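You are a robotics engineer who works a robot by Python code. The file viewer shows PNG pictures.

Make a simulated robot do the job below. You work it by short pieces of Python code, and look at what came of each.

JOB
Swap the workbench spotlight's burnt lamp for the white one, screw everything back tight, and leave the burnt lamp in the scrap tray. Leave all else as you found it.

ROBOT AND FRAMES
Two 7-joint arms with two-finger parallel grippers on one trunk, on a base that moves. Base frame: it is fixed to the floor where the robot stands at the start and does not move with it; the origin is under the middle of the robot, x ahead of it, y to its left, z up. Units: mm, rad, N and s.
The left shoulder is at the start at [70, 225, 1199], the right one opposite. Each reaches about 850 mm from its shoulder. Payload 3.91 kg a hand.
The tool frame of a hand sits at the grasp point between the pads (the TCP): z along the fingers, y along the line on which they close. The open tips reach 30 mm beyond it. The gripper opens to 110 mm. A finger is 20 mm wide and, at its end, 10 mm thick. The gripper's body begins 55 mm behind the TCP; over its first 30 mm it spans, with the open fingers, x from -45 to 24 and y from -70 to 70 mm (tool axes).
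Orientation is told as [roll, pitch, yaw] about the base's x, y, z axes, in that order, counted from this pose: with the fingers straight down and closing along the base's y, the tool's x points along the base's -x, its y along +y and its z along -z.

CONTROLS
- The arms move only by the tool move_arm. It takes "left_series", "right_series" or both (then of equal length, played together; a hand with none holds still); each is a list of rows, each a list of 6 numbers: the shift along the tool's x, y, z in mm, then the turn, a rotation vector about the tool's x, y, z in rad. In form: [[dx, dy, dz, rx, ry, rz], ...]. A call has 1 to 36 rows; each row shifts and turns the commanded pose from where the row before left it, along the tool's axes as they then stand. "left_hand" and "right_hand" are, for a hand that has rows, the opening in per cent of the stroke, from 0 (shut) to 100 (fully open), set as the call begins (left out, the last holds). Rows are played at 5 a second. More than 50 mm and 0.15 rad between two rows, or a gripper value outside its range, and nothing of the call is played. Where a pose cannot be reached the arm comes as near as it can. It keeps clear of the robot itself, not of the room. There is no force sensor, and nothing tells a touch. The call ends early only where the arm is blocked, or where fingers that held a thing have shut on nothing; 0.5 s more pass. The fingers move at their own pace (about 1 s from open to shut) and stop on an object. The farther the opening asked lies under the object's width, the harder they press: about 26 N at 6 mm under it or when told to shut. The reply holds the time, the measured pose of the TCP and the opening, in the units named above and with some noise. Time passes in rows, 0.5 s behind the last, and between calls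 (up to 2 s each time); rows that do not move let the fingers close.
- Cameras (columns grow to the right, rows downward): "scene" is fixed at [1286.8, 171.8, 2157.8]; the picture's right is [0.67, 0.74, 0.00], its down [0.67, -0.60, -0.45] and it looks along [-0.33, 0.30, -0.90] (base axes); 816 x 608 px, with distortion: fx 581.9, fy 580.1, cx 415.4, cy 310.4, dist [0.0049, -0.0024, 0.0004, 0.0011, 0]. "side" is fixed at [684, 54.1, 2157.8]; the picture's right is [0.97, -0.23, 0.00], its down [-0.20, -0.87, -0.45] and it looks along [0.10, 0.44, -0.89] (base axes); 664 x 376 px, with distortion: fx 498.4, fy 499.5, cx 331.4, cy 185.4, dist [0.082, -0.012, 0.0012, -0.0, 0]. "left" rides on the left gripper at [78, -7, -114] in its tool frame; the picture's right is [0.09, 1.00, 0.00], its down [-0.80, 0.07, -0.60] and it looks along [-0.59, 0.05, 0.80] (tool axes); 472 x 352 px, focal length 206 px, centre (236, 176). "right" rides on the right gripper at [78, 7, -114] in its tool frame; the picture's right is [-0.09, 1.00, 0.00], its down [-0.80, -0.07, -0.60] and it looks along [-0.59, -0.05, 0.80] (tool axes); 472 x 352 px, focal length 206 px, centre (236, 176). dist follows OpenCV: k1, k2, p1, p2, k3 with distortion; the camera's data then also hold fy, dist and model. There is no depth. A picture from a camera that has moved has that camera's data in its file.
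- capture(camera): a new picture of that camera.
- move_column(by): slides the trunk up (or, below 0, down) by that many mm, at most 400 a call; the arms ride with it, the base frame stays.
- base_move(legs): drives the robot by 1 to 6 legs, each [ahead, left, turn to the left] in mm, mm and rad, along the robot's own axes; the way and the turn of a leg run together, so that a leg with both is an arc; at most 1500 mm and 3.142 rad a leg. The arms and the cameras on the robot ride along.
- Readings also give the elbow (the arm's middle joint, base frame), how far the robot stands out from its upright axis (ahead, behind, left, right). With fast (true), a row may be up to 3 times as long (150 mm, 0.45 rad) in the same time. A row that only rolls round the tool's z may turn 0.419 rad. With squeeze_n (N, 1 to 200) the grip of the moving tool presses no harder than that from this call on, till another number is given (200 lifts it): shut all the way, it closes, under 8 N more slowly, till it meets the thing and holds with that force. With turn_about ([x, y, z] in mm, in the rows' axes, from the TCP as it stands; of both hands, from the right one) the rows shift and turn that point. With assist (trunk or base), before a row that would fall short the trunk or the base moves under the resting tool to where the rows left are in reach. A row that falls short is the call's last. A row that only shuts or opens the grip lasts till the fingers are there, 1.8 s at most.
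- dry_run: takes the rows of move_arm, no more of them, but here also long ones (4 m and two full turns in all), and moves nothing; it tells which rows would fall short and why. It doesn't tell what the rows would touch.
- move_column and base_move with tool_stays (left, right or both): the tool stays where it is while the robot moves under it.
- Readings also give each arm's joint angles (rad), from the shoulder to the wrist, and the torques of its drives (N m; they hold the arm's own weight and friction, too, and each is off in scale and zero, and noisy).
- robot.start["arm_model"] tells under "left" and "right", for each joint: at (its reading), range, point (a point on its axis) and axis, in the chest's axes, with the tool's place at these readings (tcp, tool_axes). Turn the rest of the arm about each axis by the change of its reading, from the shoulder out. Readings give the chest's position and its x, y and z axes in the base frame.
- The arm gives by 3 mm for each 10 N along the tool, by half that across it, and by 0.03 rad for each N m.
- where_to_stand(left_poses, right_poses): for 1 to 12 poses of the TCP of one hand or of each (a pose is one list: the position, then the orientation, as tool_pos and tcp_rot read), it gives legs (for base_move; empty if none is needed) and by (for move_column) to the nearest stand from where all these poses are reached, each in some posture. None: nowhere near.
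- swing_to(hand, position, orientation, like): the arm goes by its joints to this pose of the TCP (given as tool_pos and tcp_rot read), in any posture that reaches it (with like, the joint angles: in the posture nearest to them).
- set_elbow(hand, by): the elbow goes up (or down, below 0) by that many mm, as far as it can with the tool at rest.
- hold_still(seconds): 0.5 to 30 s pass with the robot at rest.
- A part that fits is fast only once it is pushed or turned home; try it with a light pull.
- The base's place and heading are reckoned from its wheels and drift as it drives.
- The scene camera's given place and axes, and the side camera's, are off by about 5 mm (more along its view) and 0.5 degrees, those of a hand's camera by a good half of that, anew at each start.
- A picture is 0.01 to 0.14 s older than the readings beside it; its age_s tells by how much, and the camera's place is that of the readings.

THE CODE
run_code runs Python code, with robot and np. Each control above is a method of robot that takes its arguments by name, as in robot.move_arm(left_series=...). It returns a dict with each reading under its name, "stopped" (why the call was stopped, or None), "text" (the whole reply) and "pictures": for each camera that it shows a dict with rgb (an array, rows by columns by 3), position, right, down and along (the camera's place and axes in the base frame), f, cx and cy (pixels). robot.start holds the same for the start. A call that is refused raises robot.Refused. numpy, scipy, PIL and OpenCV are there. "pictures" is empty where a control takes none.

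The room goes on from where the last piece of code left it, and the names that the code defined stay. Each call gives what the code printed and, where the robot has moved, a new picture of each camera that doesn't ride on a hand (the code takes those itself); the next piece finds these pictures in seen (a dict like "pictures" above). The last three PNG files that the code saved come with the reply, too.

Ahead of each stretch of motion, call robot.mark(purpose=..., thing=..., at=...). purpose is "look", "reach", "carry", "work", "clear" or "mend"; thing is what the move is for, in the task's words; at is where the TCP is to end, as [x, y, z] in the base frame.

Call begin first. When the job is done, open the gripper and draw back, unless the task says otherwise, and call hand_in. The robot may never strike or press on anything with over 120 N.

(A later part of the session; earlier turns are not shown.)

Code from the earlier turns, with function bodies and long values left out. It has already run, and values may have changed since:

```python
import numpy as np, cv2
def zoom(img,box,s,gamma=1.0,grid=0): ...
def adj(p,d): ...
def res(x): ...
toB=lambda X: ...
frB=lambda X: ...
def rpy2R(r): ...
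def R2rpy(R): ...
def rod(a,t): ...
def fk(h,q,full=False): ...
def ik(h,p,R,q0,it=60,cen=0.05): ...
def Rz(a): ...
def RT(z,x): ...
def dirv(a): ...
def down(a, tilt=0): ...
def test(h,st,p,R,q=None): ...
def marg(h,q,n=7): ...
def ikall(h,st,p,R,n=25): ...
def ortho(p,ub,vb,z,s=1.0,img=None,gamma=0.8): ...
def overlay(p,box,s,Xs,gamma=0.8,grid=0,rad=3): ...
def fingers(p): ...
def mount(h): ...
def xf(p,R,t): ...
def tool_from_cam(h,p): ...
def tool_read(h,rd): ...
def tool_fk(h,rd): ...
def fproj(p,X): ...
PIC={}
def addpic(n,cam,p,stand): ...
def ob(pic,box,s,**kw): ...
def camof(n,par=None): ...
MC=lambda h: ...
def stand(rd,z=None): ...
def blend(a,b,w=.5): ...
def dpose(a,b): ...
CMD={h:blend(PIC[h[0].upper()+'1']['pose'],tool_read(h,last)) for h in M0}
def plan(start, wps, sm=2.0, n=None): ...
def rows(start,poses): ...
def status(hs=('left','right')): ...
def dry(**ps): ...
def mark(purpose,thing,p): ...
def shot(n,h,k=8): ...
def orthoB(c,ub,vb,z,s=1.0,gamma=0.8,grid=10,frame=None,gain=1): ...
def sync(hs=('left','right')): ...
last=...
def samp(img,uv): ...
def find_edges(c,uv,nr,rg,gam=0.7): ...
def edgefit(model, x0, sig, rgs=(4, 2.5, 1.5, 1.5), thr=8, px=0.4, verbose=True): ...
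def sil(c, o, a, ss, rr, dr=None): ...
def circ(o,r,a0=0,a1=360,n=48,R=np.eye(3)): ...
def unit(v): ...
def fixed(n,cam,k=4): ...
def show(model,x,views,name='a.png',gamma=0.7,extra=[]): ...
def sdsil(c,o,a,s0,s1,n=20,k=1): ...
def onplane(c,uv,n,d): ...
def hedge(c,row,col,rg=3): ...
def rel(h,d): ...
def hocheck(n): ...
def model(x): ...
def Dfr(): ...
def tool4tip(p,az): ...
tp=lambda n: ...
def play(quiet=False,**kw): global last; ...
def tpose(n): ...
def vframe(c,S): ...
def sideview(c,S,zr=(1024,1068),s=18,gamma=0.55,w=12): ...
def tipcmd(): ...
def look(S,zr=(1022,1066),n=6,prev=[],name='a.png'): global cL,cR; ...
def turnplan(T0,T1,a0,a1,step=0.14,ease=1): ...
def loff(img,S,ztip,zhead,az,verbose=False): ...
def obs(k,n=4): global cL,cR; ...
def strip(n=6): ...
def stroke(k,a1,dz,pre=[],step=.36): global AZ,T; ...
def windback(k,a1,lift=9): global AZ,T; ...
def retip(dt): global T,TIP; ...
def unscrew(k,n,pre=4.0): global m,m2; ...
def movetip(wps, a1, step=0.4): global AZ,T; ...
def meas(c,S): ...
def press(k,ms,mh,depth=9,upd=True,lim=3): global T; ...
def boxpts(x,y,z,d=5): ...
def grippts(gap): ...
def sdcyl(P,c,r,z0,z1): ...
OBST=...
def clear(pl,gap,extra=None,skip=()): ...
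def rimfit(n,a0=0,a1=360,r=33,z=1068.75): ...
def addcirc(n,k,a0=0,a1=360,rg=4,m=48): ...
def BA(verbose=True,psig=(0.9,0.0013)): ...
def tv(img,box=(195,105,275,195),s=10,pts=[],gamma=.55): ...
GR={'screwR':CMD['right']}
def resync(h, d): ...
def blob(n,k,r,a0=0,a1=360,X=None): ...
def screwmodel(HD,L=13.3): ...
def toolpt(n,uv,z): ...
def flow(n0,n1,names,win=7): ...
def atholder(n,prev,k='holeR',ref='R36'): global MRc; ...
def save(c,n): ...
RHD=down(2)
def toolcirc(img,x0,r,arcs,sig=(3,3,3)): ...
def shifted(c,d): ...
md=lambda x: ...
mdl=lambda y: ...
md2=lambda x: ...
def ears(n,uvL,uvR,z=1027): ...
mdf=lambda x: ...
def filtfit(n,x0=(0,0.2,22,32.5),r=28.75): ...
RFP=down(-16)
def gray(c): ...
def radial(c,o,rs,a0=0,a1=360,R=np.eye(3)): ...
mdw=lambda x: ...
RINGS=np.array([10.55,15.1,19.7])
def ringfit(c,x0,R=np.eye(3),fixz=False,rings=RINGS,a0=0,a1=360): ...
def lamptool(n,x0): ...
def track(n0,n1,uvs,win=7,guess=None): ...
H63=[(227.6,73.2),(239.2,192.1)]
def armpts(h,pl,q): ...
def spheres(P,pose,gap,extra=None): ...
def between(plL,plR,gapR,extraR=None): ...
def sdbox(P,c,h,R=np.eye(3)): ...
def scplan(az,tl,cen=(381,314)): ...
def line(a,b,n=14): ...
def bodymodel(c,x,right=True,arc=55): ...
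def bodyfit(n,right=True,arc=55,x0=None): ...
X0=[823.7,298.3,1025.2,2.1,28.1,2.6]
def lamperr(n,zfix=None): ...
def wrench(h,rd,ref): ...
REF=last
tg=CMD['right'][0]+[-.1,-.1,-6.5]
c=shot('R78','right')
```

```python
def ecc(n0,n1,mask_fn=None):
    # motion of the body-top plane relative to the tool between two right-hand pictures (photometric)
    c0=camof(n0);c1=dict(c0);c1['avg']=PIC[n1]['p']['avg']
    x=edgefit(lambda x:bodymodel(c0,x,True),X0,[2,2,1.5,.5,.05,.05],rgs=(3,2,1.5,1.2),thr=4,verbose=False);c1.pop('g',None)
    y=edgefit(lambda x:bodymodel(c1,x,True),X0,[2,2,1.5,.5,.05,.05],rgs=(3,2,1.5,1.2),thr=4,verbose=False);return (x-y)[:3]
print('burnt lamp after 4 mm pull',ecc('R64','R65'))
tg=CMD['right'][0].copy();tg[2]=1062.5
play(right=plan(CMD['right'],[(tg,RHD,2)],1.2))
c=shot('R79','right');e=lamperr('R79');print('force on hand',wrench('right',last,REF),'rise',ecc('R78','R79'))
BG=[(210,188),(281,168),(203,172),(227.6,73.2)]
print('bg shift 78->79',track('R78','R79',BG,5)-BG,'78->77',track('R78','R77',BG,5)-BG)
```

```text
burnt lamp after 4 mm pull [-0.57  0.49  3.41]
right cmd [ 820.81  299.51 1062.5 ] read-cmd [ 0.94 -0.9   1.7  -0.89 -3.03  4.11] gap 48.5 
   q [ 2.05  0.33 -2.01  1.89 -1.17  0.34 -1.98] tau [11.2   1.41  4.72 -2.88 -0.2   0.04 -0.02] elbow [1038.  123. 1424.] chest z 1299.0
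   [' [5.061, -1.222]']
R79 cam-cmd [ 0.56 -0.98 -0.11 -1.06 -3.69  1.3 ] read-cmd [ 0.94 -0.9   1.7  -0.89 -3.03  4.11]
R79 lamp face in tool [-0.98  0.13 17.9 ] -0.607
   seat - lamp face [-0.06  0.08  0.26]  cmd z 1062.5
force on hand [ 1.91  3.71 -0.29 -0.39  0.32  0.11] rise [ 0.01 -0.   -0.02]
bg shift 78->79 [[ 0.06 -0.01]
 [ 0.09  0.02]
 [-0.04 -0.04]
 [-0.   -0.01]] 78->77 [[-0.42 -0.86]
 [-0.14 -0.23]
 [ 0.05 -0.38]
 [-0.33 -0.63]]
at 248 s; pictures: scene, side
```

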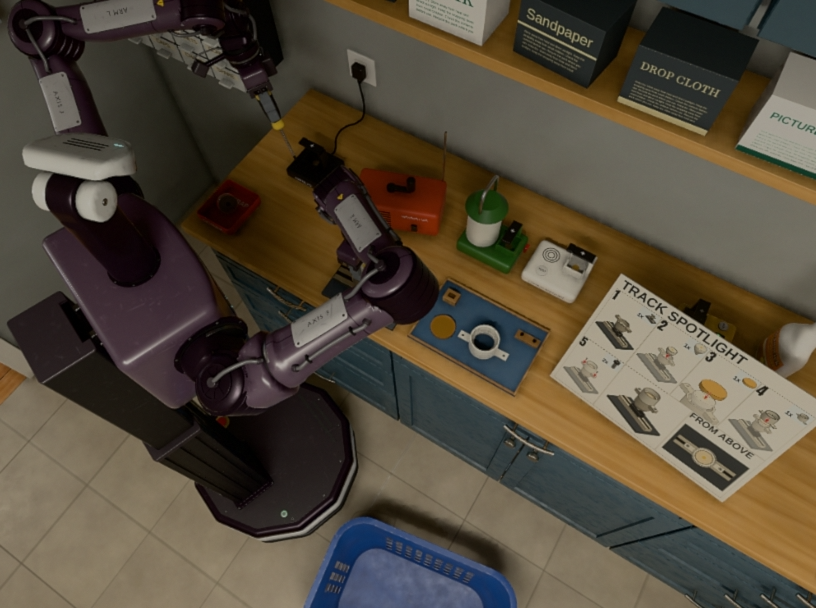

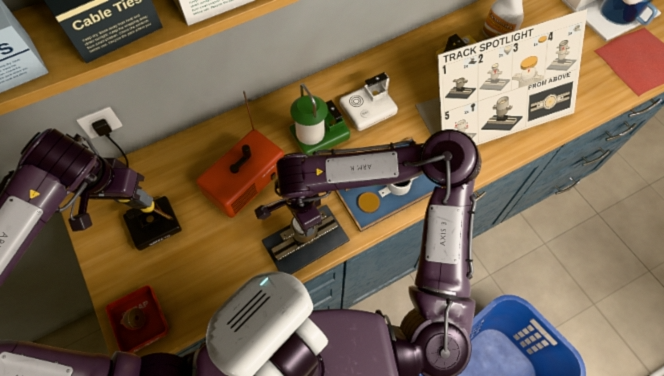

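```python
tg=CMD['right'][0].copy();tg[2]=1063.7
play(right=[(tg,RHD)])
c=shot('R80','right');e=lamperr('R80');print('force on hand',wrench('right',last,REF),'rise',ecc('R78','R80'))
print('bg shift 78->80',track('R78','R80',BG,5)-BG)
```

```text
right cmd [ 820.81  299.51 1063.7 ] read-cmd [ 0.94 -0.9   0.5  -1.89 -3.07  4.11] gap 48.5 
   q [ 2.05  0.33 -2.01  1.89 -1.17  0.34 -1.98] tau [12.13  2.72  4.65 -3.43 -0.55  0.02 -0.18] elbow [1038.  123. 1424.] chest z 1299.0
   [' [5.061, -1.222]']
R80 cam-cmd [ 0.53 -0.98 -1.23 -1.13 -3.45  1.48] read-cmd [ 0.94 -0.9   0.5  -1.89 -3.07  4.11]
R80 lamp face in tool [-0.98  0.14 17.9 ] -0.608
   seat - lamp face [-0.09  0.06  0.23]  cmd z 1063.7
force on hand [-1.03  3.4  -2.78 -0.28 -0.02 -0.04] rise [ 0.03 -0.01  0.  ]
bg shift 78->80 [[ 0.03 -0.04]
 [ 0.02 -0.  ]
 [-0.01 -0.05]
 [ 0.01  0.  ]]
at 249 s; pictures: scene, side
```

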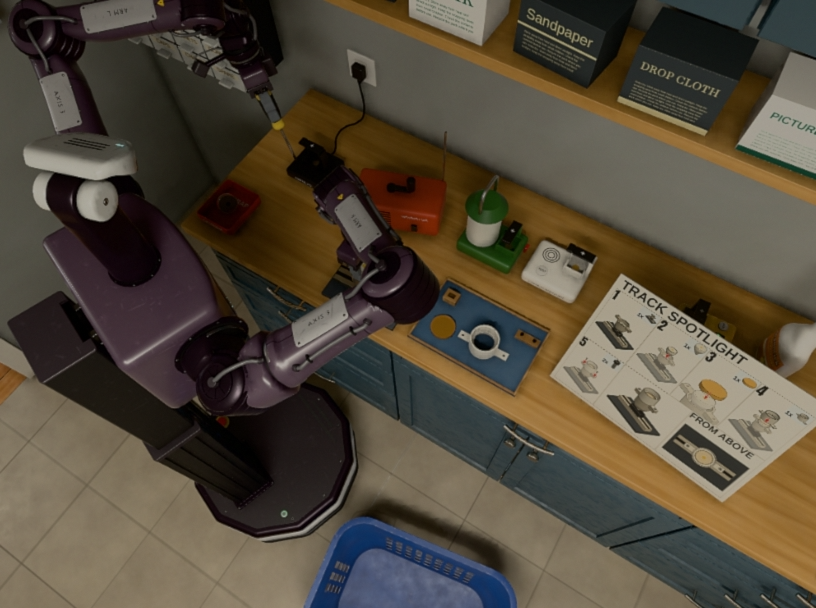

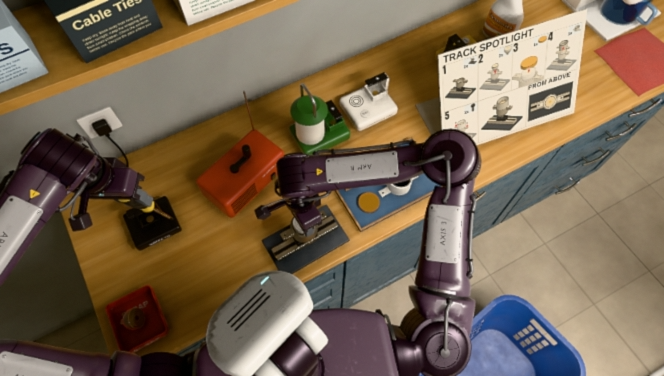

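```python
mark('clear','white lamp',CMD['right'][0]+[0,0,40])
tg=CMD['right'][0].copy();tg[2]=1064.1
play(right=[(tg,RHD)]*3,right_gap=68)
c=shot('R81','right');e=lamperr('R81');print('force on hand',wrench('right',last,REF),'hand rise',ecc('R78','R81'))
save(np.hstack([zoom(PIC[n]['p']['avg'],(180,50,290,200),7,0.6,10) for n in('R63','R81')]),'a.png')
```

```text
right cmd [ 820.81  299.51 1064.1 ] read-cmd [ 1.42 -1.04  0.2  -1.89 -3.07  4.11] gap 68.5 
   q [ 2.05  0.33 -2.01  1.89 -1.18  0.34 -1.98] tau [11.5   1.84  4.62 -4.11 -0.09 -0.28 -0.09] elbow [1036.  123. 1425.] chest z 1299.1
   [' [5.061, -1.222]']
R81 cam-cmd [ 0.72 -2.1  -0.69 -4.69 -2.4   1.42] read-cmd [ 1.42 -1.04  0.2  -1.89 -3.07  4.11]
R81 lamp face in tool [ 0.02  0.6  18.73] -0.571
   seat - lamp face [-0.1   0.07  0.35]  cmd z 1064.1
force on hand [ 0.91  0.53  0.01 -0.12  0.18  0.05] hand rise [ 1.06 -0.46  0.67]
at 250 s; pictures: scene, side, a.png
```

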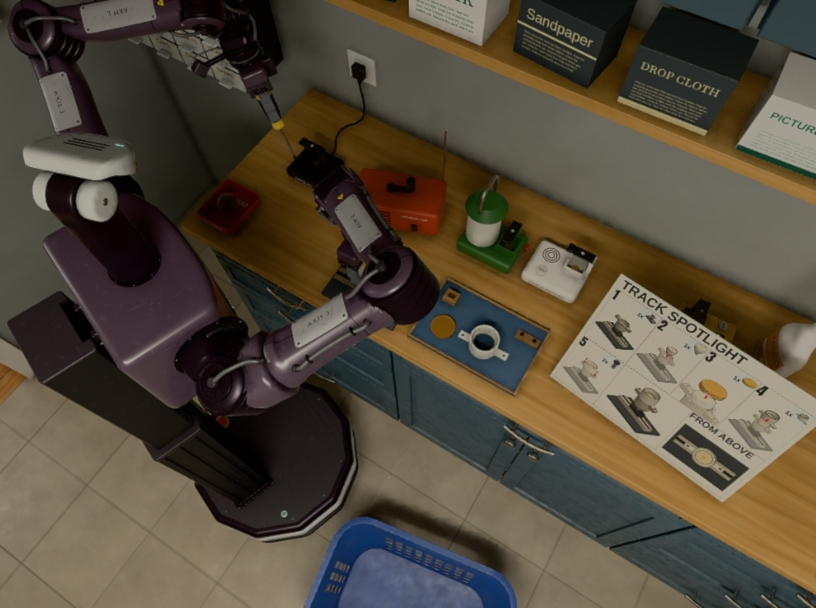

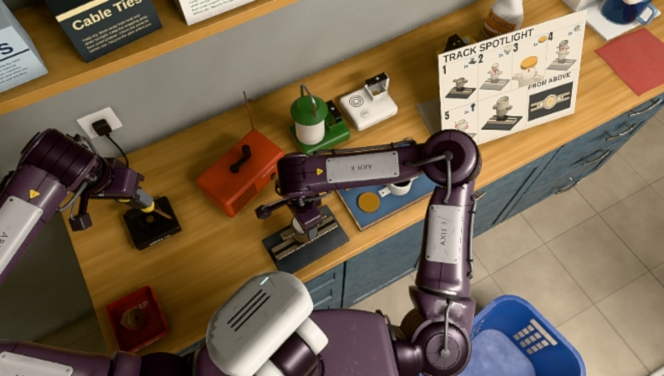

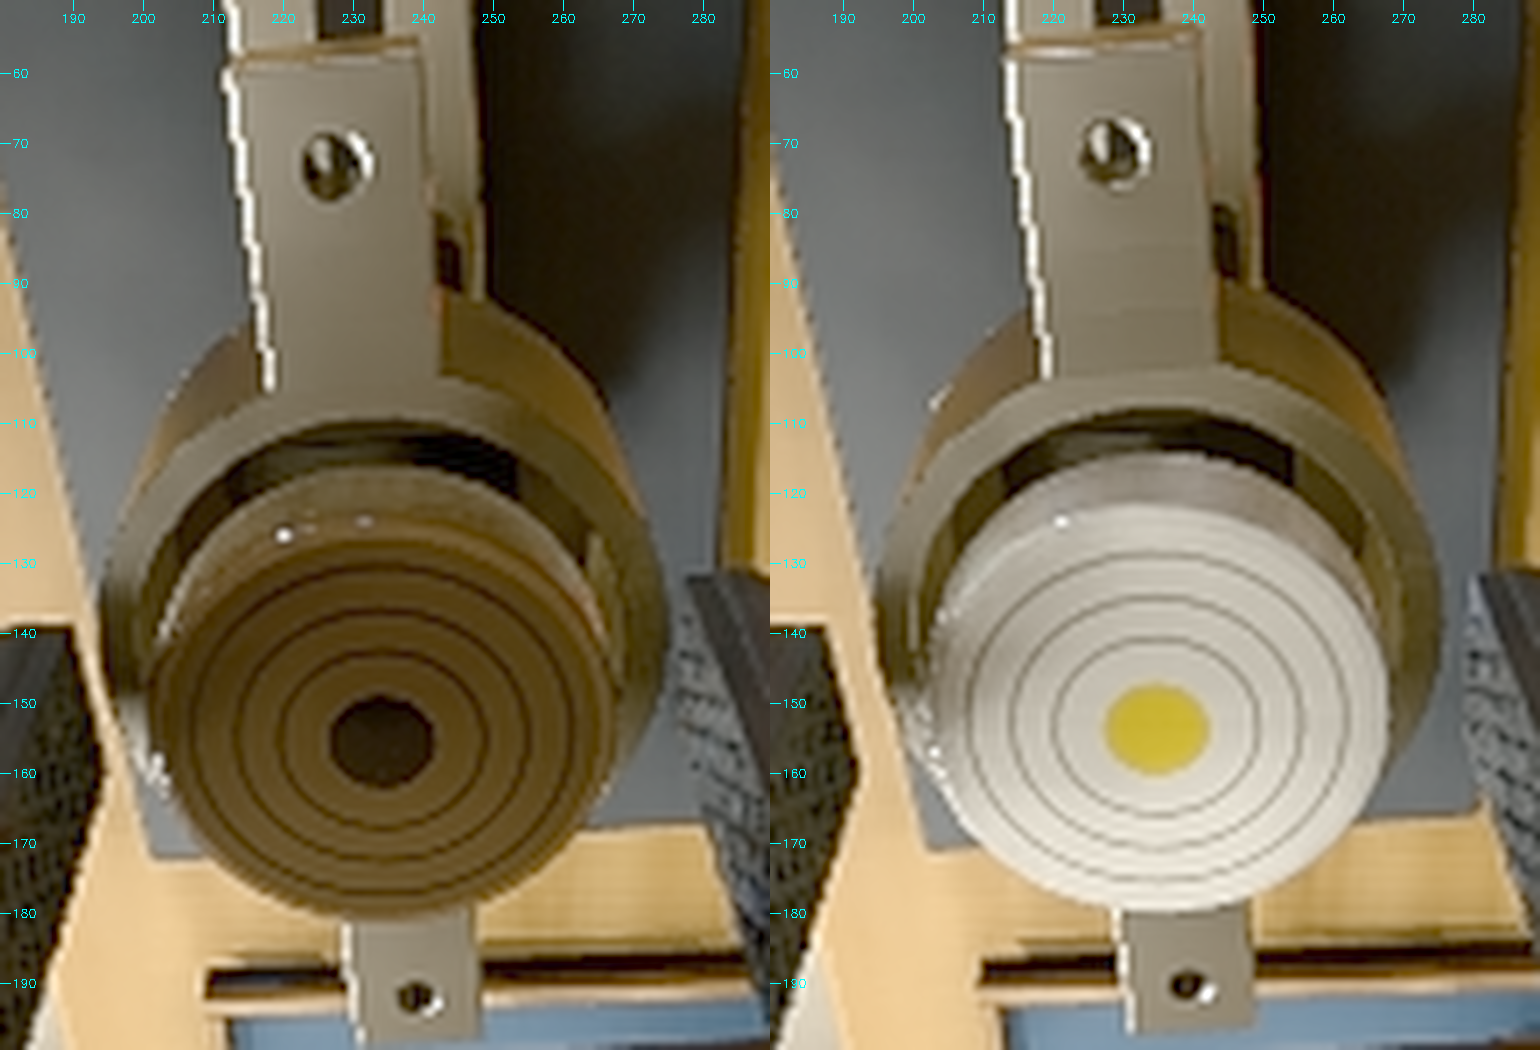

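```python
OBST['lamp']=lambda P:sdbox(P,[1000.7,383.5,930],[17,13.5,11])
fp=GR['filterpark'][0];p0=CMD['right'][0]
pl=plan(CMD['right'],[(p0+[0,0,34],RHD,14),((885,303,1104),down(-3),35),((990,307,1065),down(-13),42),((fp[0],fp[1],1005),RFP,35),((fp[0],fp[1],972),RFP,18)],2.0)
m=clear(pl[1:],68,skip=('hood',));r=dry(right=pl);print([p.round(1) for p,R in pl[:5]])
if 'every row' in r['text'] and m>5:
    mark('reach','amber filter in the blue tray',fp)
    play(right=pl)
    c=shot('R82','right');xf_=filtfit('R82',(0,0,41.5,52))
    ct=dict(MC('right'),avg=c['avg']);save(overlay(ct,(165,70,305,200),7,[circ(xf_[:3],28.75)],0.6,10),'a.png')
```

```text
clear {'body': (20.5, 0), 'ears': (29.2, 0), 'lamp': (17.6, 11), 'bench': (28.0, 11), 'tray': (20.7, 11)}
dry 13 every row is in reach
[array([ 820.8,  299.5, 1067.8]), array([ 820.8,  299.5, 1077.5]), array([ 823.7,  299.7, 1090.2]), array([ 840.6,  300.6, 1098.6]), array([ 871.9,  302.2, 1100.6])]
right cmd [1020.  308.  972.] read-cmd [ 1.49 -0.87  1.6   3.57 -2.06  3.28] gap 68.5 
   q [ 1.89  0.7  -2.22  1.7  -1.1   0.18 -2.24] tau [12.81 -0.2   4.62 -2.42 -0.1  -0.28 -0.11] elbow [1124.   59. 1362.] chest z 1297.0
   [' [5.411, -0.873]']
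R82 cam-cmd [ 0.99 -0.99 -0.15  4.13 -0.92  3.57] read-cmd [ 1.49 -0.87  1.6   3.57 -2.06  3.28]
R82 fit [-1.05  1.23 42.24 51.72] sd [0.14 0.07 0.25 0.56] mad px 0.09
at 253 s; pictures: scene, side, a.png
```

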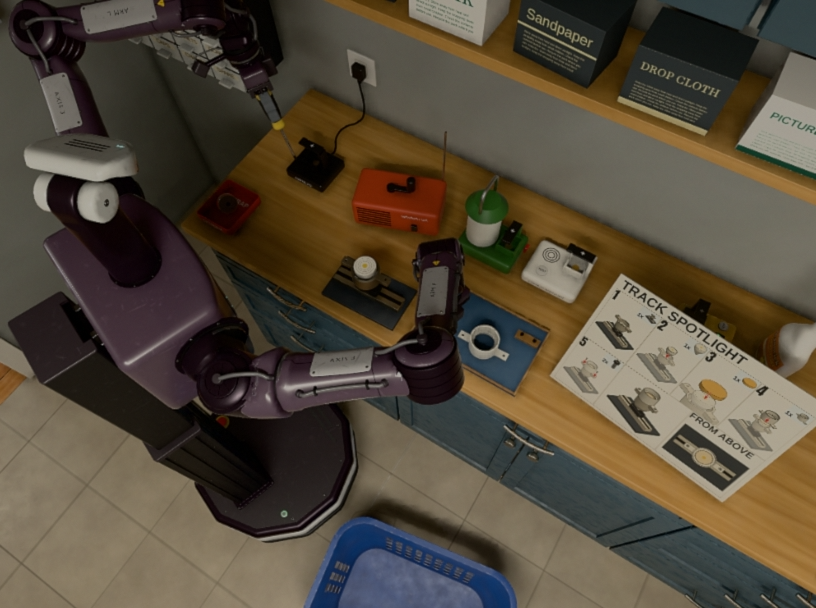

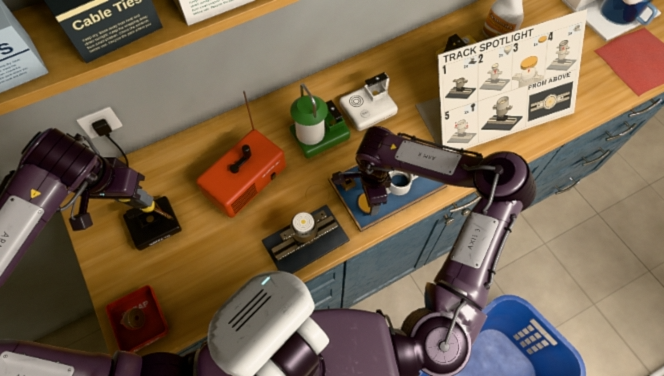

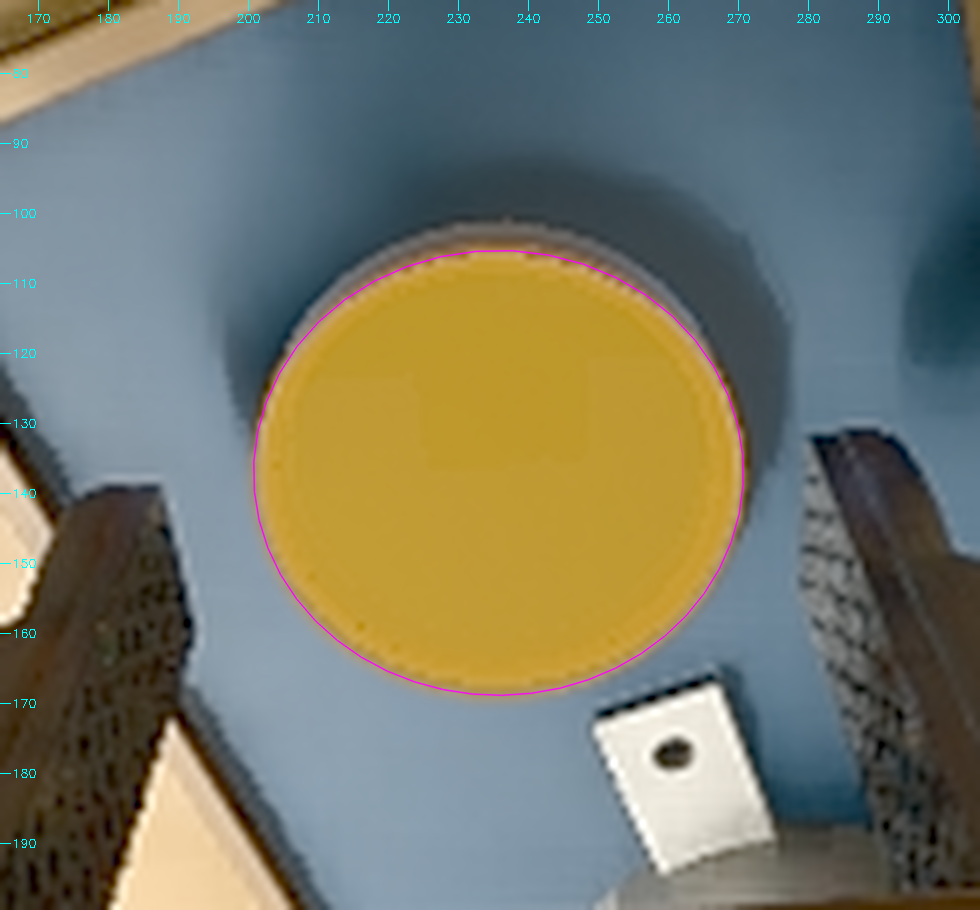

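```python
def bodyx(n,right=None):
    c=camof(n);p,R=tpose(n);right=p[2]<1073 if right is None else right
    return edgefit(lambda x:bodymodel(c,x,right),X0,[2,2,1.5 if right else .25,.5,.05,.05],rgs=(3,2,1.5,1.2),thr=4,verbose=False)
def bodymodel2(c,x,right=True):
    L=bodymodel(c,x,right);return L[:2]+L[3:]
def filterr(n,x0,ref=np.zeros(3)):
    c=camof(n);p,R=tpose(n);right=p[2]<1073
    x=edgefit(lambda x:bodymodel2(c,x,right),X0,[2,2,1.5 if right else .25,.5,.05,.05],rgs=(3,2,1.5,1.2),thr=4,verbose=False)
    xt=filtfit(n,x0);e=x[:3]-(p+R@xt[:3])-ref;print('   seat - filter',e.round(2),'body',x[:3]-p);return e
FREF=np.mean([filterr(n,(0,.2,22.5,33)) for n in('R56','R57')],0)
tg=rel('right',[-.4,.75,19.4])
play(right=plan(CMD['right'],[(tg[0],RFP,8)],1.5))
c=shot('R83','right');xf_=filtfit('R83')
if abs(xf_[0])<2.5 and abs(xf_[1])<1.8 and 20.5<xf_[2]<24.5:
    play(right=[CMD['right']],right_gap=0,squeeze_n=18)
    tg=np.array([821.3,299.7,1086.])
    pl=plan(CMD['right'],[((fp[0],fp[1],1005),RFP,20),((985,307,1080),down(-12),42),((880,302,1108),down(-1),42),((tg[0],tg[1],1102),RHD,28),(tg,RHD,10)],2.0)
    m=clear(pl[1:],57,circ([0,0,33],29),skip=('hood',))
    if 55<last['right_finger_gap']<58:
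        mark('carry','amber filter back onto the lamp',(tg[0],tg[1],1069))
        play(right=pl)
        c=shot('R84','right');e=filterr('R84',(0,.2,22.5,33),FREF)
save(zoom(c['avg'],(165,50,305,200),7,0.8,10),'a.png')
```

```text
R56 fit [ 0.17  0.59 23.04 34.39] sd [0.15 0.07 0.25 0.55] mad px 0.12
   seat - filter [  0.01  -0.88 -20.56] body [ -0.14  -0.24 -43.61]
R57 fit [-0.52  0.16 22.12 33.22] sd [0.15 0.08 0.26 0.53] mad px 0.16
   seat - filter [  0.29  -0.35 -20.89] body [  0.79  -0.08 -43.02]
right cmd [1020.59  308.61  952.6 ] read-cmd [ 0.27 -0.46  0.8   1.65 -1.51  3.27] gap 68.5 
   q [ 1.84  0.68 -2.23  1.67 -1.06  0.16 -2.24] tau [12.62  0.37  4.57 -2.18  0.01 -0.34 -0.08] elbow [1120.   69. 1351.] chest z 1297.0
   [' [5.411, -0.873]']
R83 cam-cmd [ 0.09 -1.17  0.13  1.71 -1.03  2.14] read-cmd [ 0.27 -0.46  0.8   1.65 -1.51  3.27]
R83 fit [-1.64  0.43 22.41 32.22] sd [0.14 0.07 0.22 0.48] mad px 0.12
right cmd [1020.59  308.61  952.6 ] read-cmd [-0.14 -0.44  1.2   1.1  -3.43  3.28] gap 56.0 
   q [ 1.84  0.68 -2.23  1.67 -1.07  0.16 -2.24] tau [11.88  0.3   4.34 -1.77  0.04 -0.23 -0.06] elbow [1123.   68. 1354.] chest z 1297.1
   [' [5.411, -0.873]']
clear {'body': (26.0, 11), 'ears': (22.0, 11), 'lamp': (22.2, 0), 'bench': (25.3, 0), 'tray': (18.0, 0)}
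right cmd [ 821.3  299.7 1086. ] read-cmd [ 0.08 -1.3   1.9  -2.89 -3.11  3.11] gap 56.0 
   q [ 2.09  0.34 -1.98  1.89 -1.2   0.39 -1.99] tau [10.97  2.58  4.56 -4.88  0.   -0.31 -0.12] elbow [1034.  115. 1435.] chest z 1300.4
   [' [5.061, -1.047]']
R84 cam-cmd [ 1.17 -0.37  1.86 -2.25 -3.23  4.3 ] read-cmd [ 0.08 -1.3   1.9  -2.89 -3.11  3.11]
R84 fit [ 3.19  0.49 15.98 25.63] sd [0.2  0.15 0.32 0.79] mad px 0.42
   seat - filter [  5.21  -0.05 -26.03] body [  2.2   -0.34 -62.75]
at 259 s; pictures: scene, side, a.png
```

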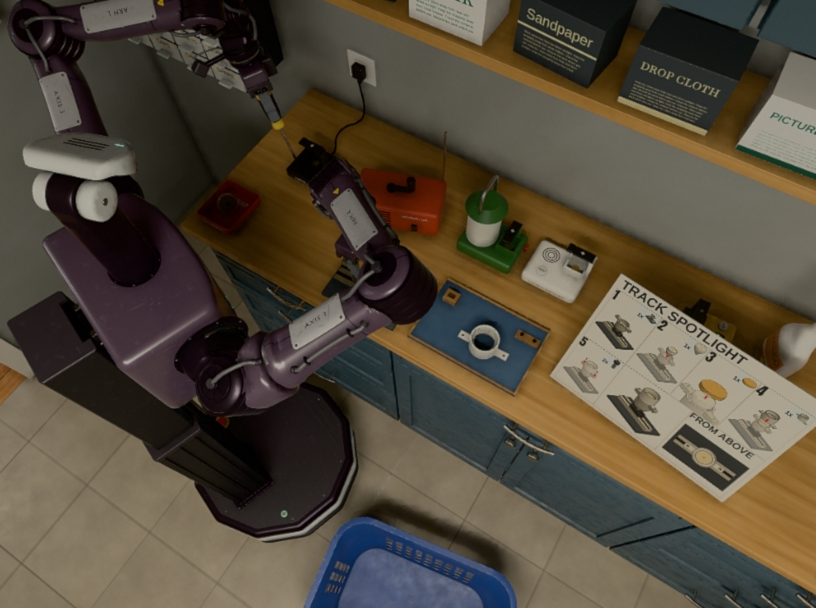

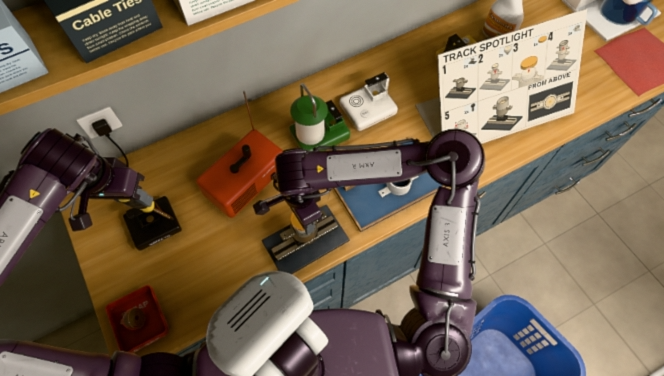

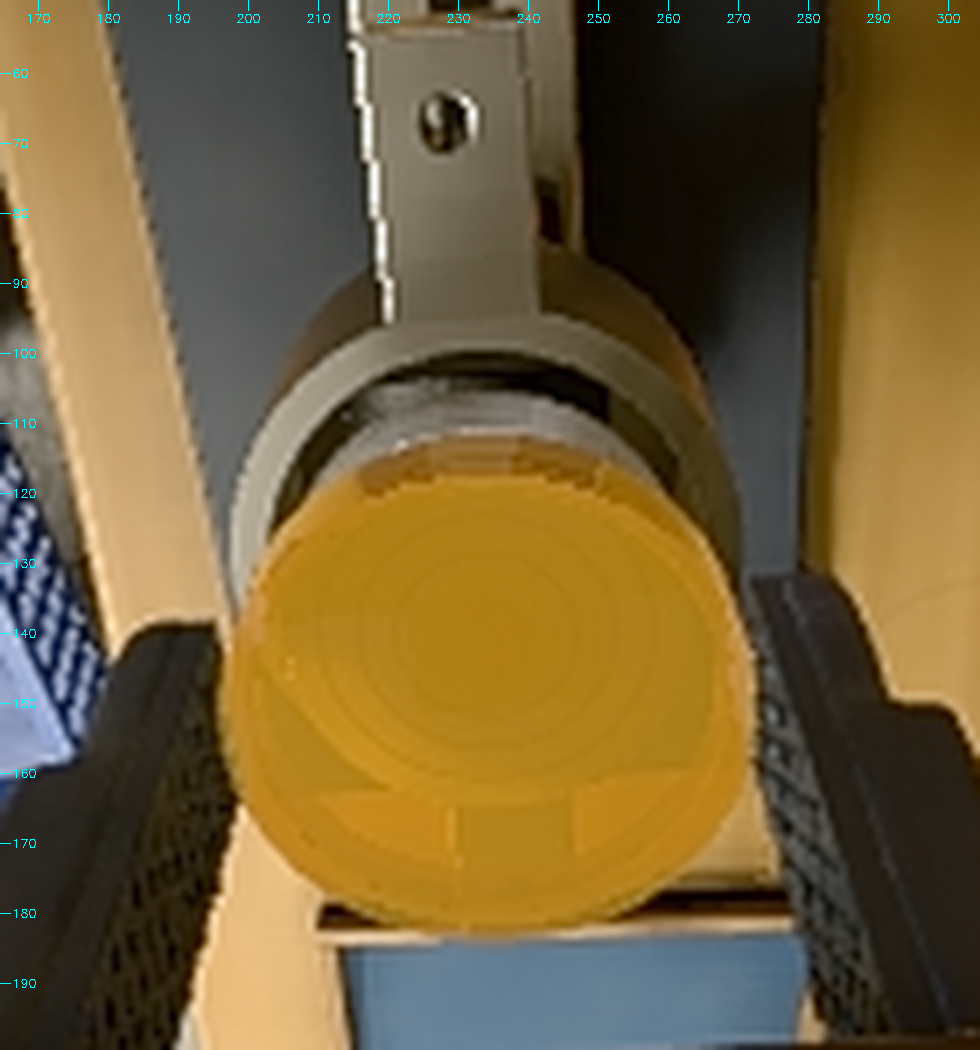

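```python
ct=dict(MC('right'),avg=c['avg']);r_=28.75
md=lambda x:[(ct,circ(x[:3],r_,115,245,40)),(ct,circ([x[0],x[1],x[2]+10.5],r_,-50,50,30))]
for n in('R58','R59','R83','R84'):
    ct=dict(MC('right'),avg=PIC[n]['p']['avg']);xf_=edgefit(md,[-1.6,.2,22.3] if n>'R8' else [-.4,.2,22.2],[2,2,.4],rgs=(2,1.2,1.2),thr=4)
p,R=tpose('R84');xb=bodyx('R84');print('body',xb[:3]-p,'lamp axis',xb[:3]+[-1.07,.24,20.45]-p,'filter',R@xf_)
lam=R.T@(xb[:3]+[-1.07,.24,20.45]-p);ct.pop('gr',None);print('rings through the filter',ringfit(ct,lam,fixz=True,rings=RINGS[:2]),lam)
save(overlay(ct,(180,85,290,195),10,[X for _,X in md(xf_)]+[circ(lam,24.6),circ(lam,10.55,0,180)],0.9,10),'a.png')
```

```text
fit [-0.31  0.15 22.06] sd [0.11 0.1  0.2 ] mad px 0.11
fit [-0.34  0.24 22.15] sd [0.1  0.09 0.18] mad px 0.1
fit [-1.92  0.44 22.69] sd [0.11 0.08 0.19] mad px 0.09
fit [-2.37  0.07 22.32] sd [0.13 0.11 0.22] mad px 0.24
body [  2.24  -0.42 -62.7 ] lamp axis [  1.17  -0.18 -42.25] filter [  2.44   0.1  -22.32]
rings through the filter (array([-1.23, -0.2 , 42.26]), -0.031) [-1.04 -0.11 42.26]
at 259 s; pictures: a.png
```

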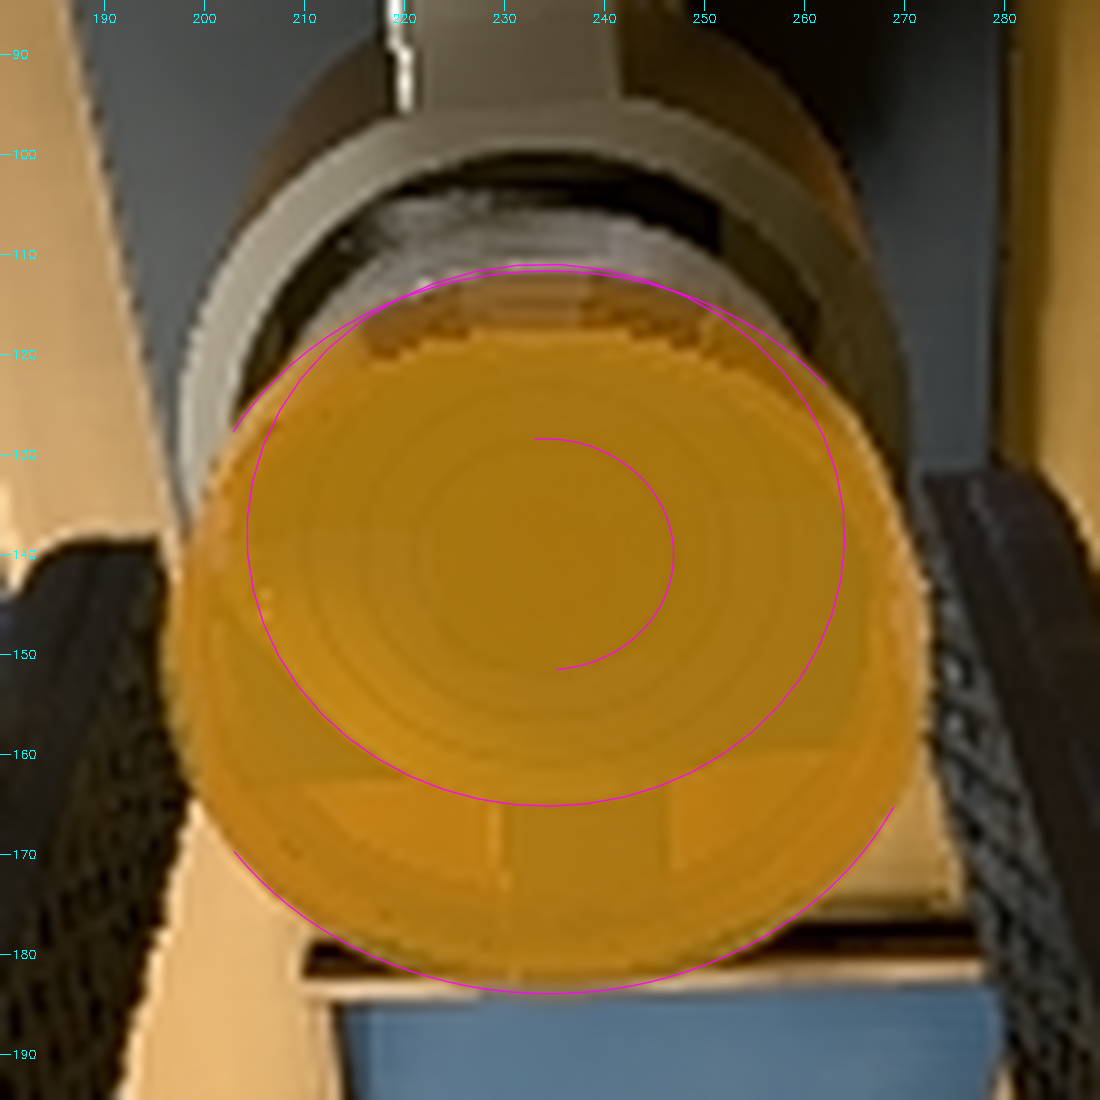

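```python
XF=np.array([-2.25,.12,22.3]);FREF=np.array([.25,-.35,-20.8])
def filterr2(n):
    c=camof(n);p,R=tpose(n);right=p[2]<1073;ct=dict(MC('right'),avg=c['avg'])
    md=lambda x:[(ct,circ(x[:3],r_,115,245,40)),(ct,circ([x[0],x[1],x[2]+10.5],r_,-50,50,30))]
    xt=edgefit(md,XF,[2,2,.6],rgs=(2,1.2,1.2),thr=4)
    x=edgefit(lambda x:bodymodel2(c,x,right),X0,[2,2,1.5 if right else .25,.5,.05,.05],rgs=(3,2,1.5,1.2),thr=4,verbose=False)
    e=x[:3]-(p+R@xt)-FREF;print('   seat - filter',e.round(2),'body',x[:3]-p);return e
REF=last
mark('work','amber filter: seat it on the lamp',CMD['right'][0]-[0,0,19.6])
play(right=plan(CMD['right'],[(CMD['right'][0]+[-.15,-.1,-8],RHD,4),(CMD['right'][0]+[-.15,-.1,-15],RHD,2.2)],1.2))
c=shot('R85','right');e=filterr2('R85');print('force on hand',wrench('right',last,REF))
save(zoom(c['avg'],(165,50,305,200),7,0.8,10),'a.png')
```

```text
right cmd [ 821.15  299.6  1071.  ] read-cmd [ 1.25 -0.56 -0.8  -2.89 -3.11  3.11] gap 56.0 
   q [ 2.06  0.33 -2.    1.9  -1.19  0.35 -1.98] tau [11.21  1.84  4.51 -4.27 -0.11 -0.35 -0.09] elbow [1039.  122. 1428.] chest z 1300.4
   [' [5.061, -1.222]']
R85 cam-cmd [-0.33 -2.27 -1.12 -1.61 -2.26  4.  ] read-cmd [ 1.25 -0.56 -0.8  -2.89 -3.11  3.11]
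fit [-2.04  0.14 21.82] sd [0.12 0.09 0.24] mad px 0.16
   seat - filter [-0.9   0.51 -3.42] body [  1.43   0.33 -46.04]
force on hand [ 0.84  1.24  0.19 -0.22  0.3   0.03]
at 261 s; pictures: scene, side, a.png
```

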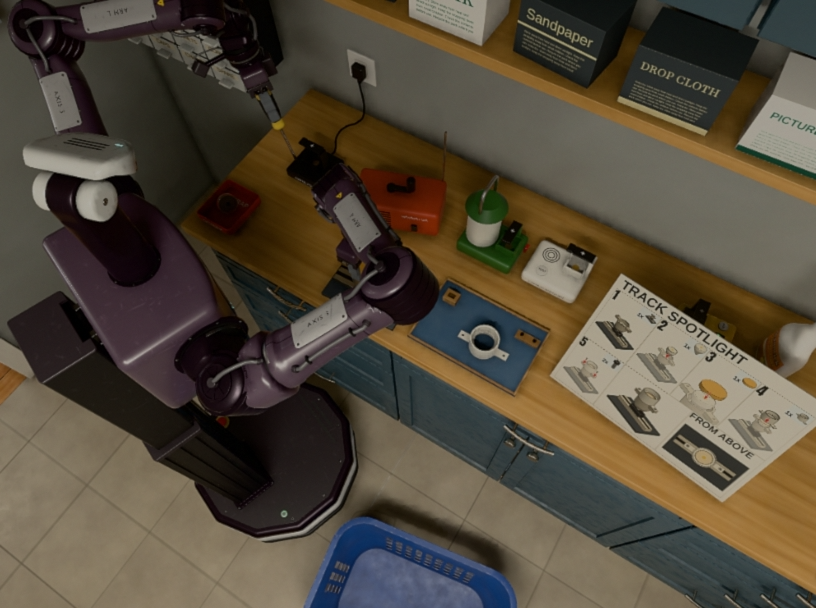

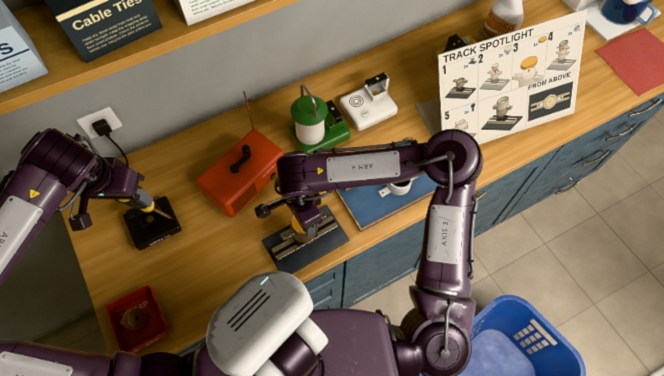

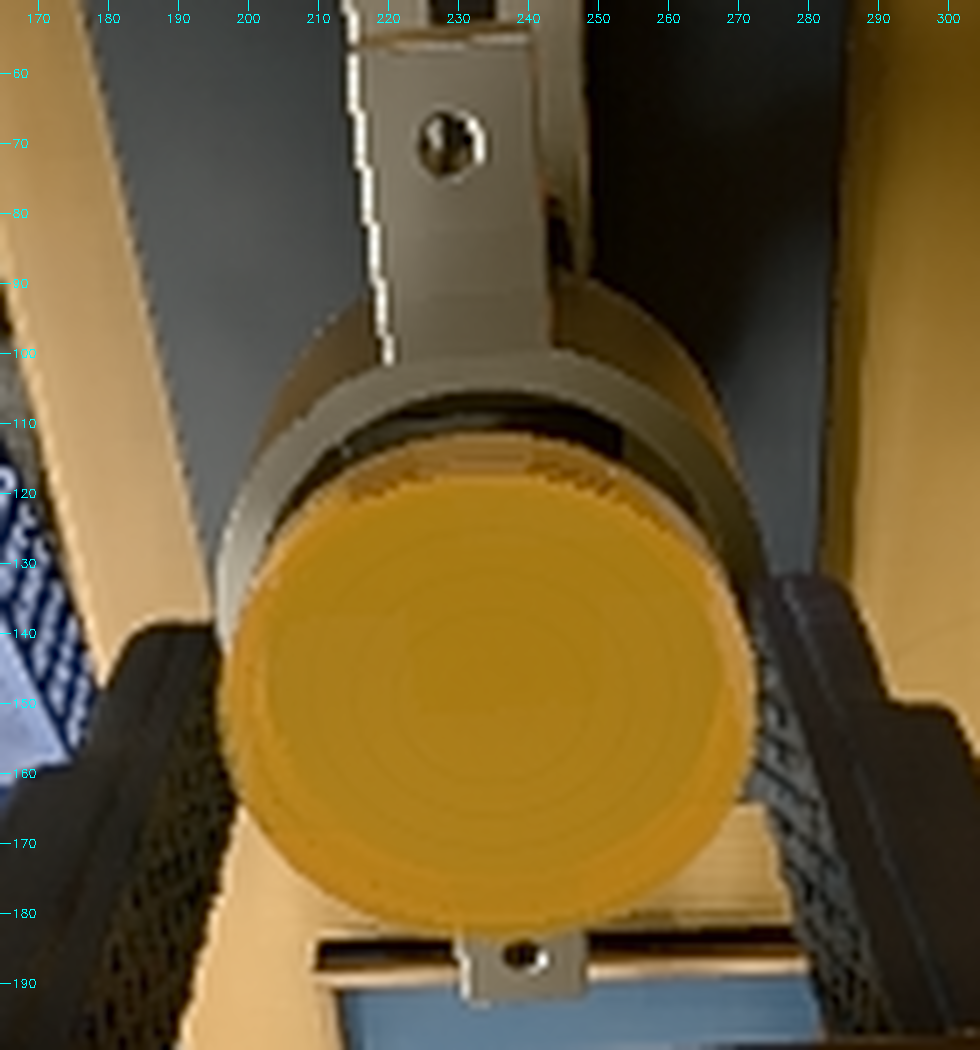

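```python
REF=last
play(right=plan(CMD['right'],[(CMD['right'][0]+[-.4,.25,-7.6],RHD,2)],1.2))
c=shot('R86','right');e=filterr2('R86');print('force on hand',wrench('right',last,REF))
save(np.hstack([zoom(PIC[n]['p']['avg'],(180,50,290,200),7,0.7,10) for n in('R57','R86')]),'a.png')
```

```text
right cmd [ 820.75  299.85 1063.4 ] read-cmd [ 1.55 -1.51  5.5   2.14 -3.93  2.12] gap 56.0 
   q [ 2.05  0.33 -2.    1.89 -1.18  0.34 -1.98] tau [ 7.58  0.99  2.38 -3.8   0.91 -0.76 -0.16] elbow [1036.  120. 1428.] chest z 1299.1
   [' [5.061, -1.222]']
R86 cam-cmd [ 0.39 -1.54  3.74  1.56 -3.13  2.16] read-cmd [ 1.55 -1.51  5.5   2.14 -3.93  2.12]
fit [-2.01  0.04 21.97] sd [0.12 0.09 0.24] mad px 0.1
   seat - filter [-0.76  0.17 -0.49] body [  1.58  -0.03 -43.26]
force on hand [ 1.84 -3.5  12.31 -0.03 -0.24 -0.07]
at 262 s; pictures: scene, side, a.png
```

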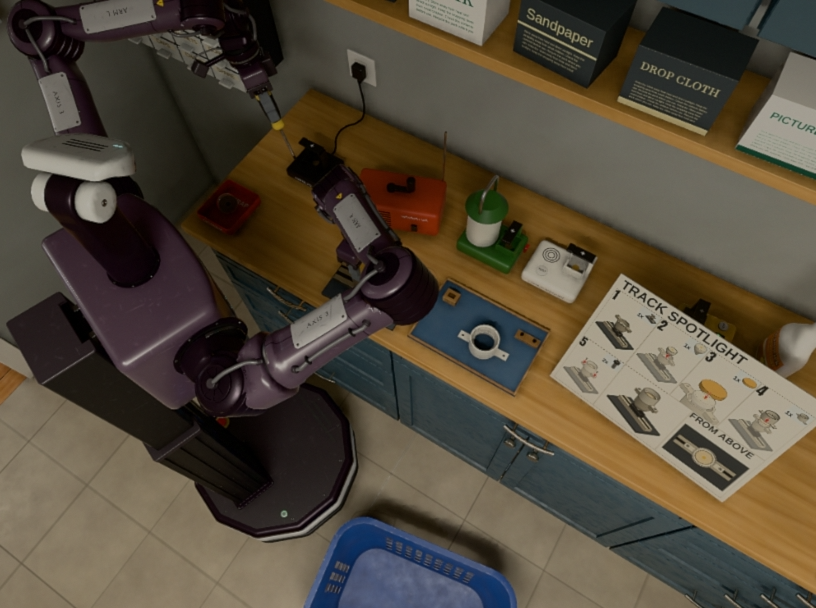

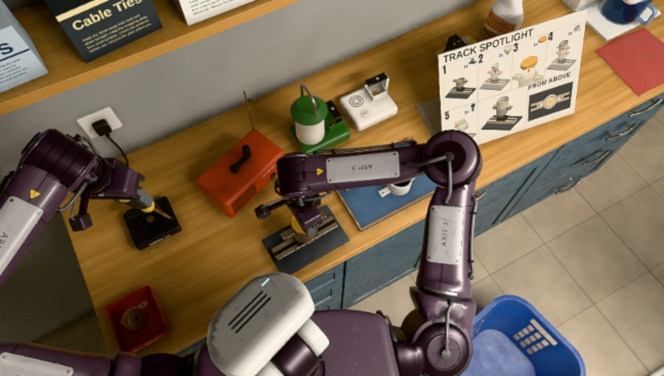

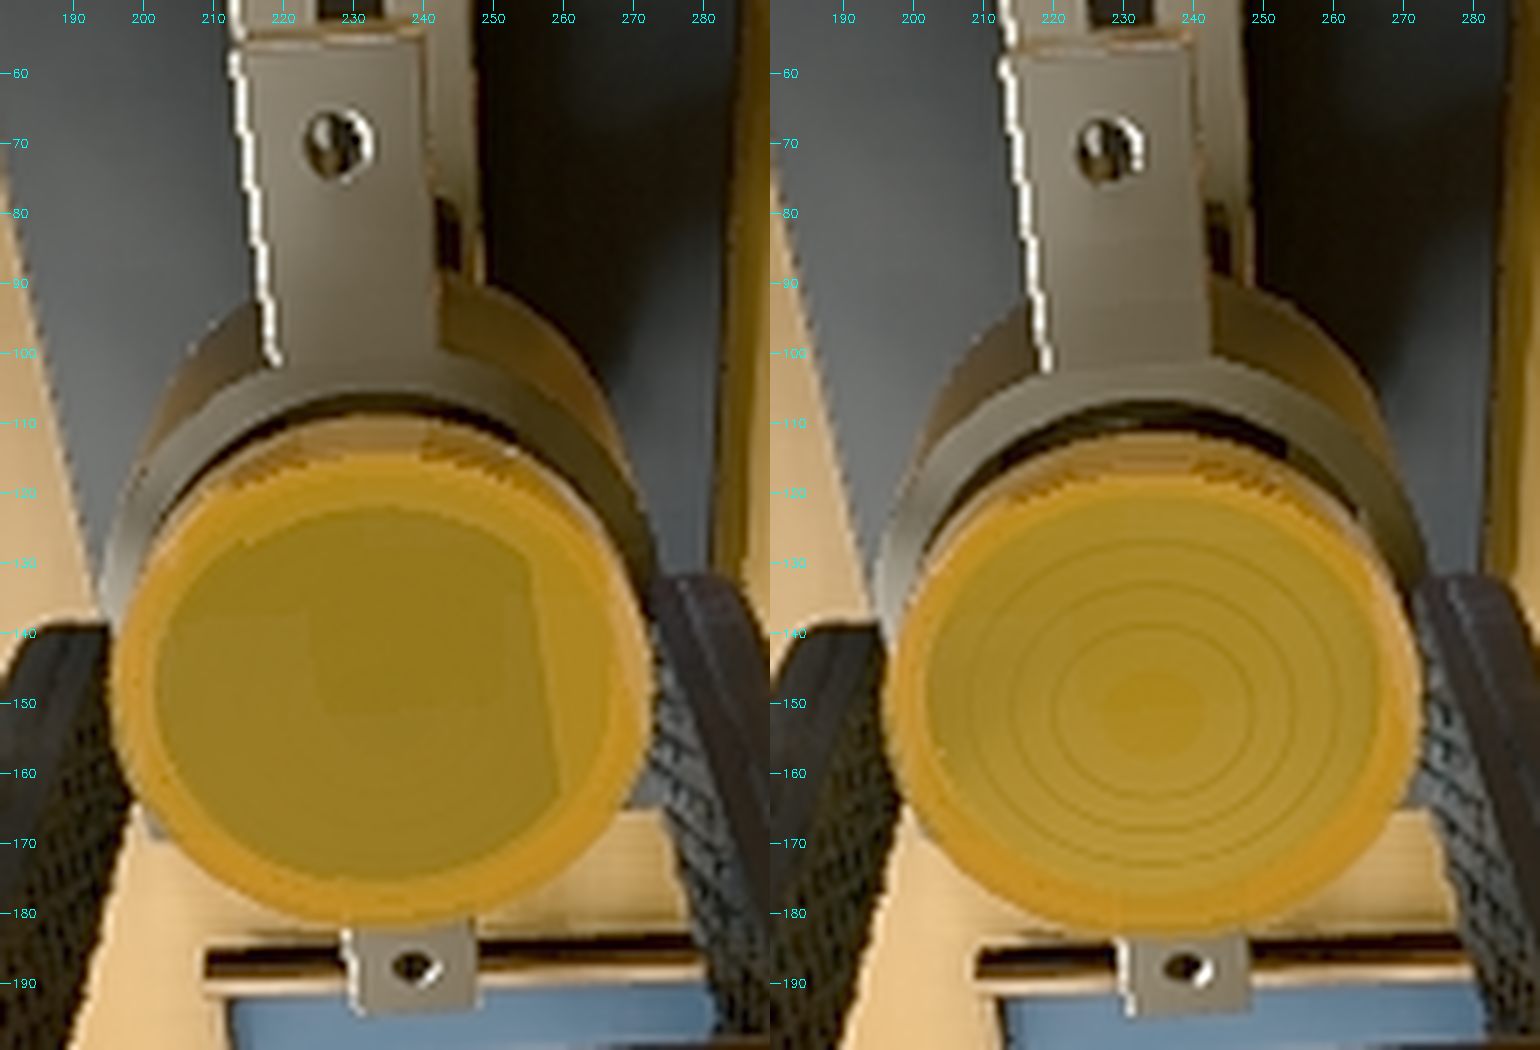

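```python
mark('clear','amber filter',CMD['right'][0]+[0,0,40])
p0=CMD['right'][0]
play(right=[(p0+[0,0,z],RHD) for z in(.7,1.4,2,2.5,4)],right_gap=78)
c=shot('R87','right');e=filterr2('R87');filtfit('R87',(-1,0,22,32.5));XF=np.array([0,.5,23.]);filterr2('R56')
save(np.hstack([zoom(PIC[n]['p']['avg'],(180,50,290,200),7,0.7,10) for n in('R56','R87')]),'a.png')
```

```text
right cmd [ 820.75  299.85 1067.4 ] read-cmd [ 1.56 -1.1   0.9   0.18 -5.    2.11] gap 78.2 
   q [ 2.05  0.33 -2.    1.89 -1.18  0.34 -1.98] tau [11.51  2.33  4.64 -4.37 -0.14 -0.18 -0.12] elbow [1036.  120. 1428.] chest z 1299.1
   [' [5.061, -1.222]']
R87 cam-cmd [ 0.31 -0.6   0.11 -0.16 -5.26  3.41] read-cmd [ 1.56 -1.1   0.9   0.18 -5.    2.11]
fit [-1.99 -0.01 20.63] sd [0.12 0.08 0.24] mad px 0.11
   seat - filter [-0.63  0.09 -0.47] body [  1.71  -0.19 -41.89]
R87 fit [ 0.31  0.15 18.16 24.2 ] sd [0.21 0.09 0.3  0.65] mad px 0.18
fit [ 0.56  0.62 22.62] sd [0.11 0.08 0.21] mad px 0.11
   seat - filter [ 0.15 -0.54 -0.19] body [ -0.14  -0.24 -43.61]
at 264 s; pictures: scene, side, a.png
```

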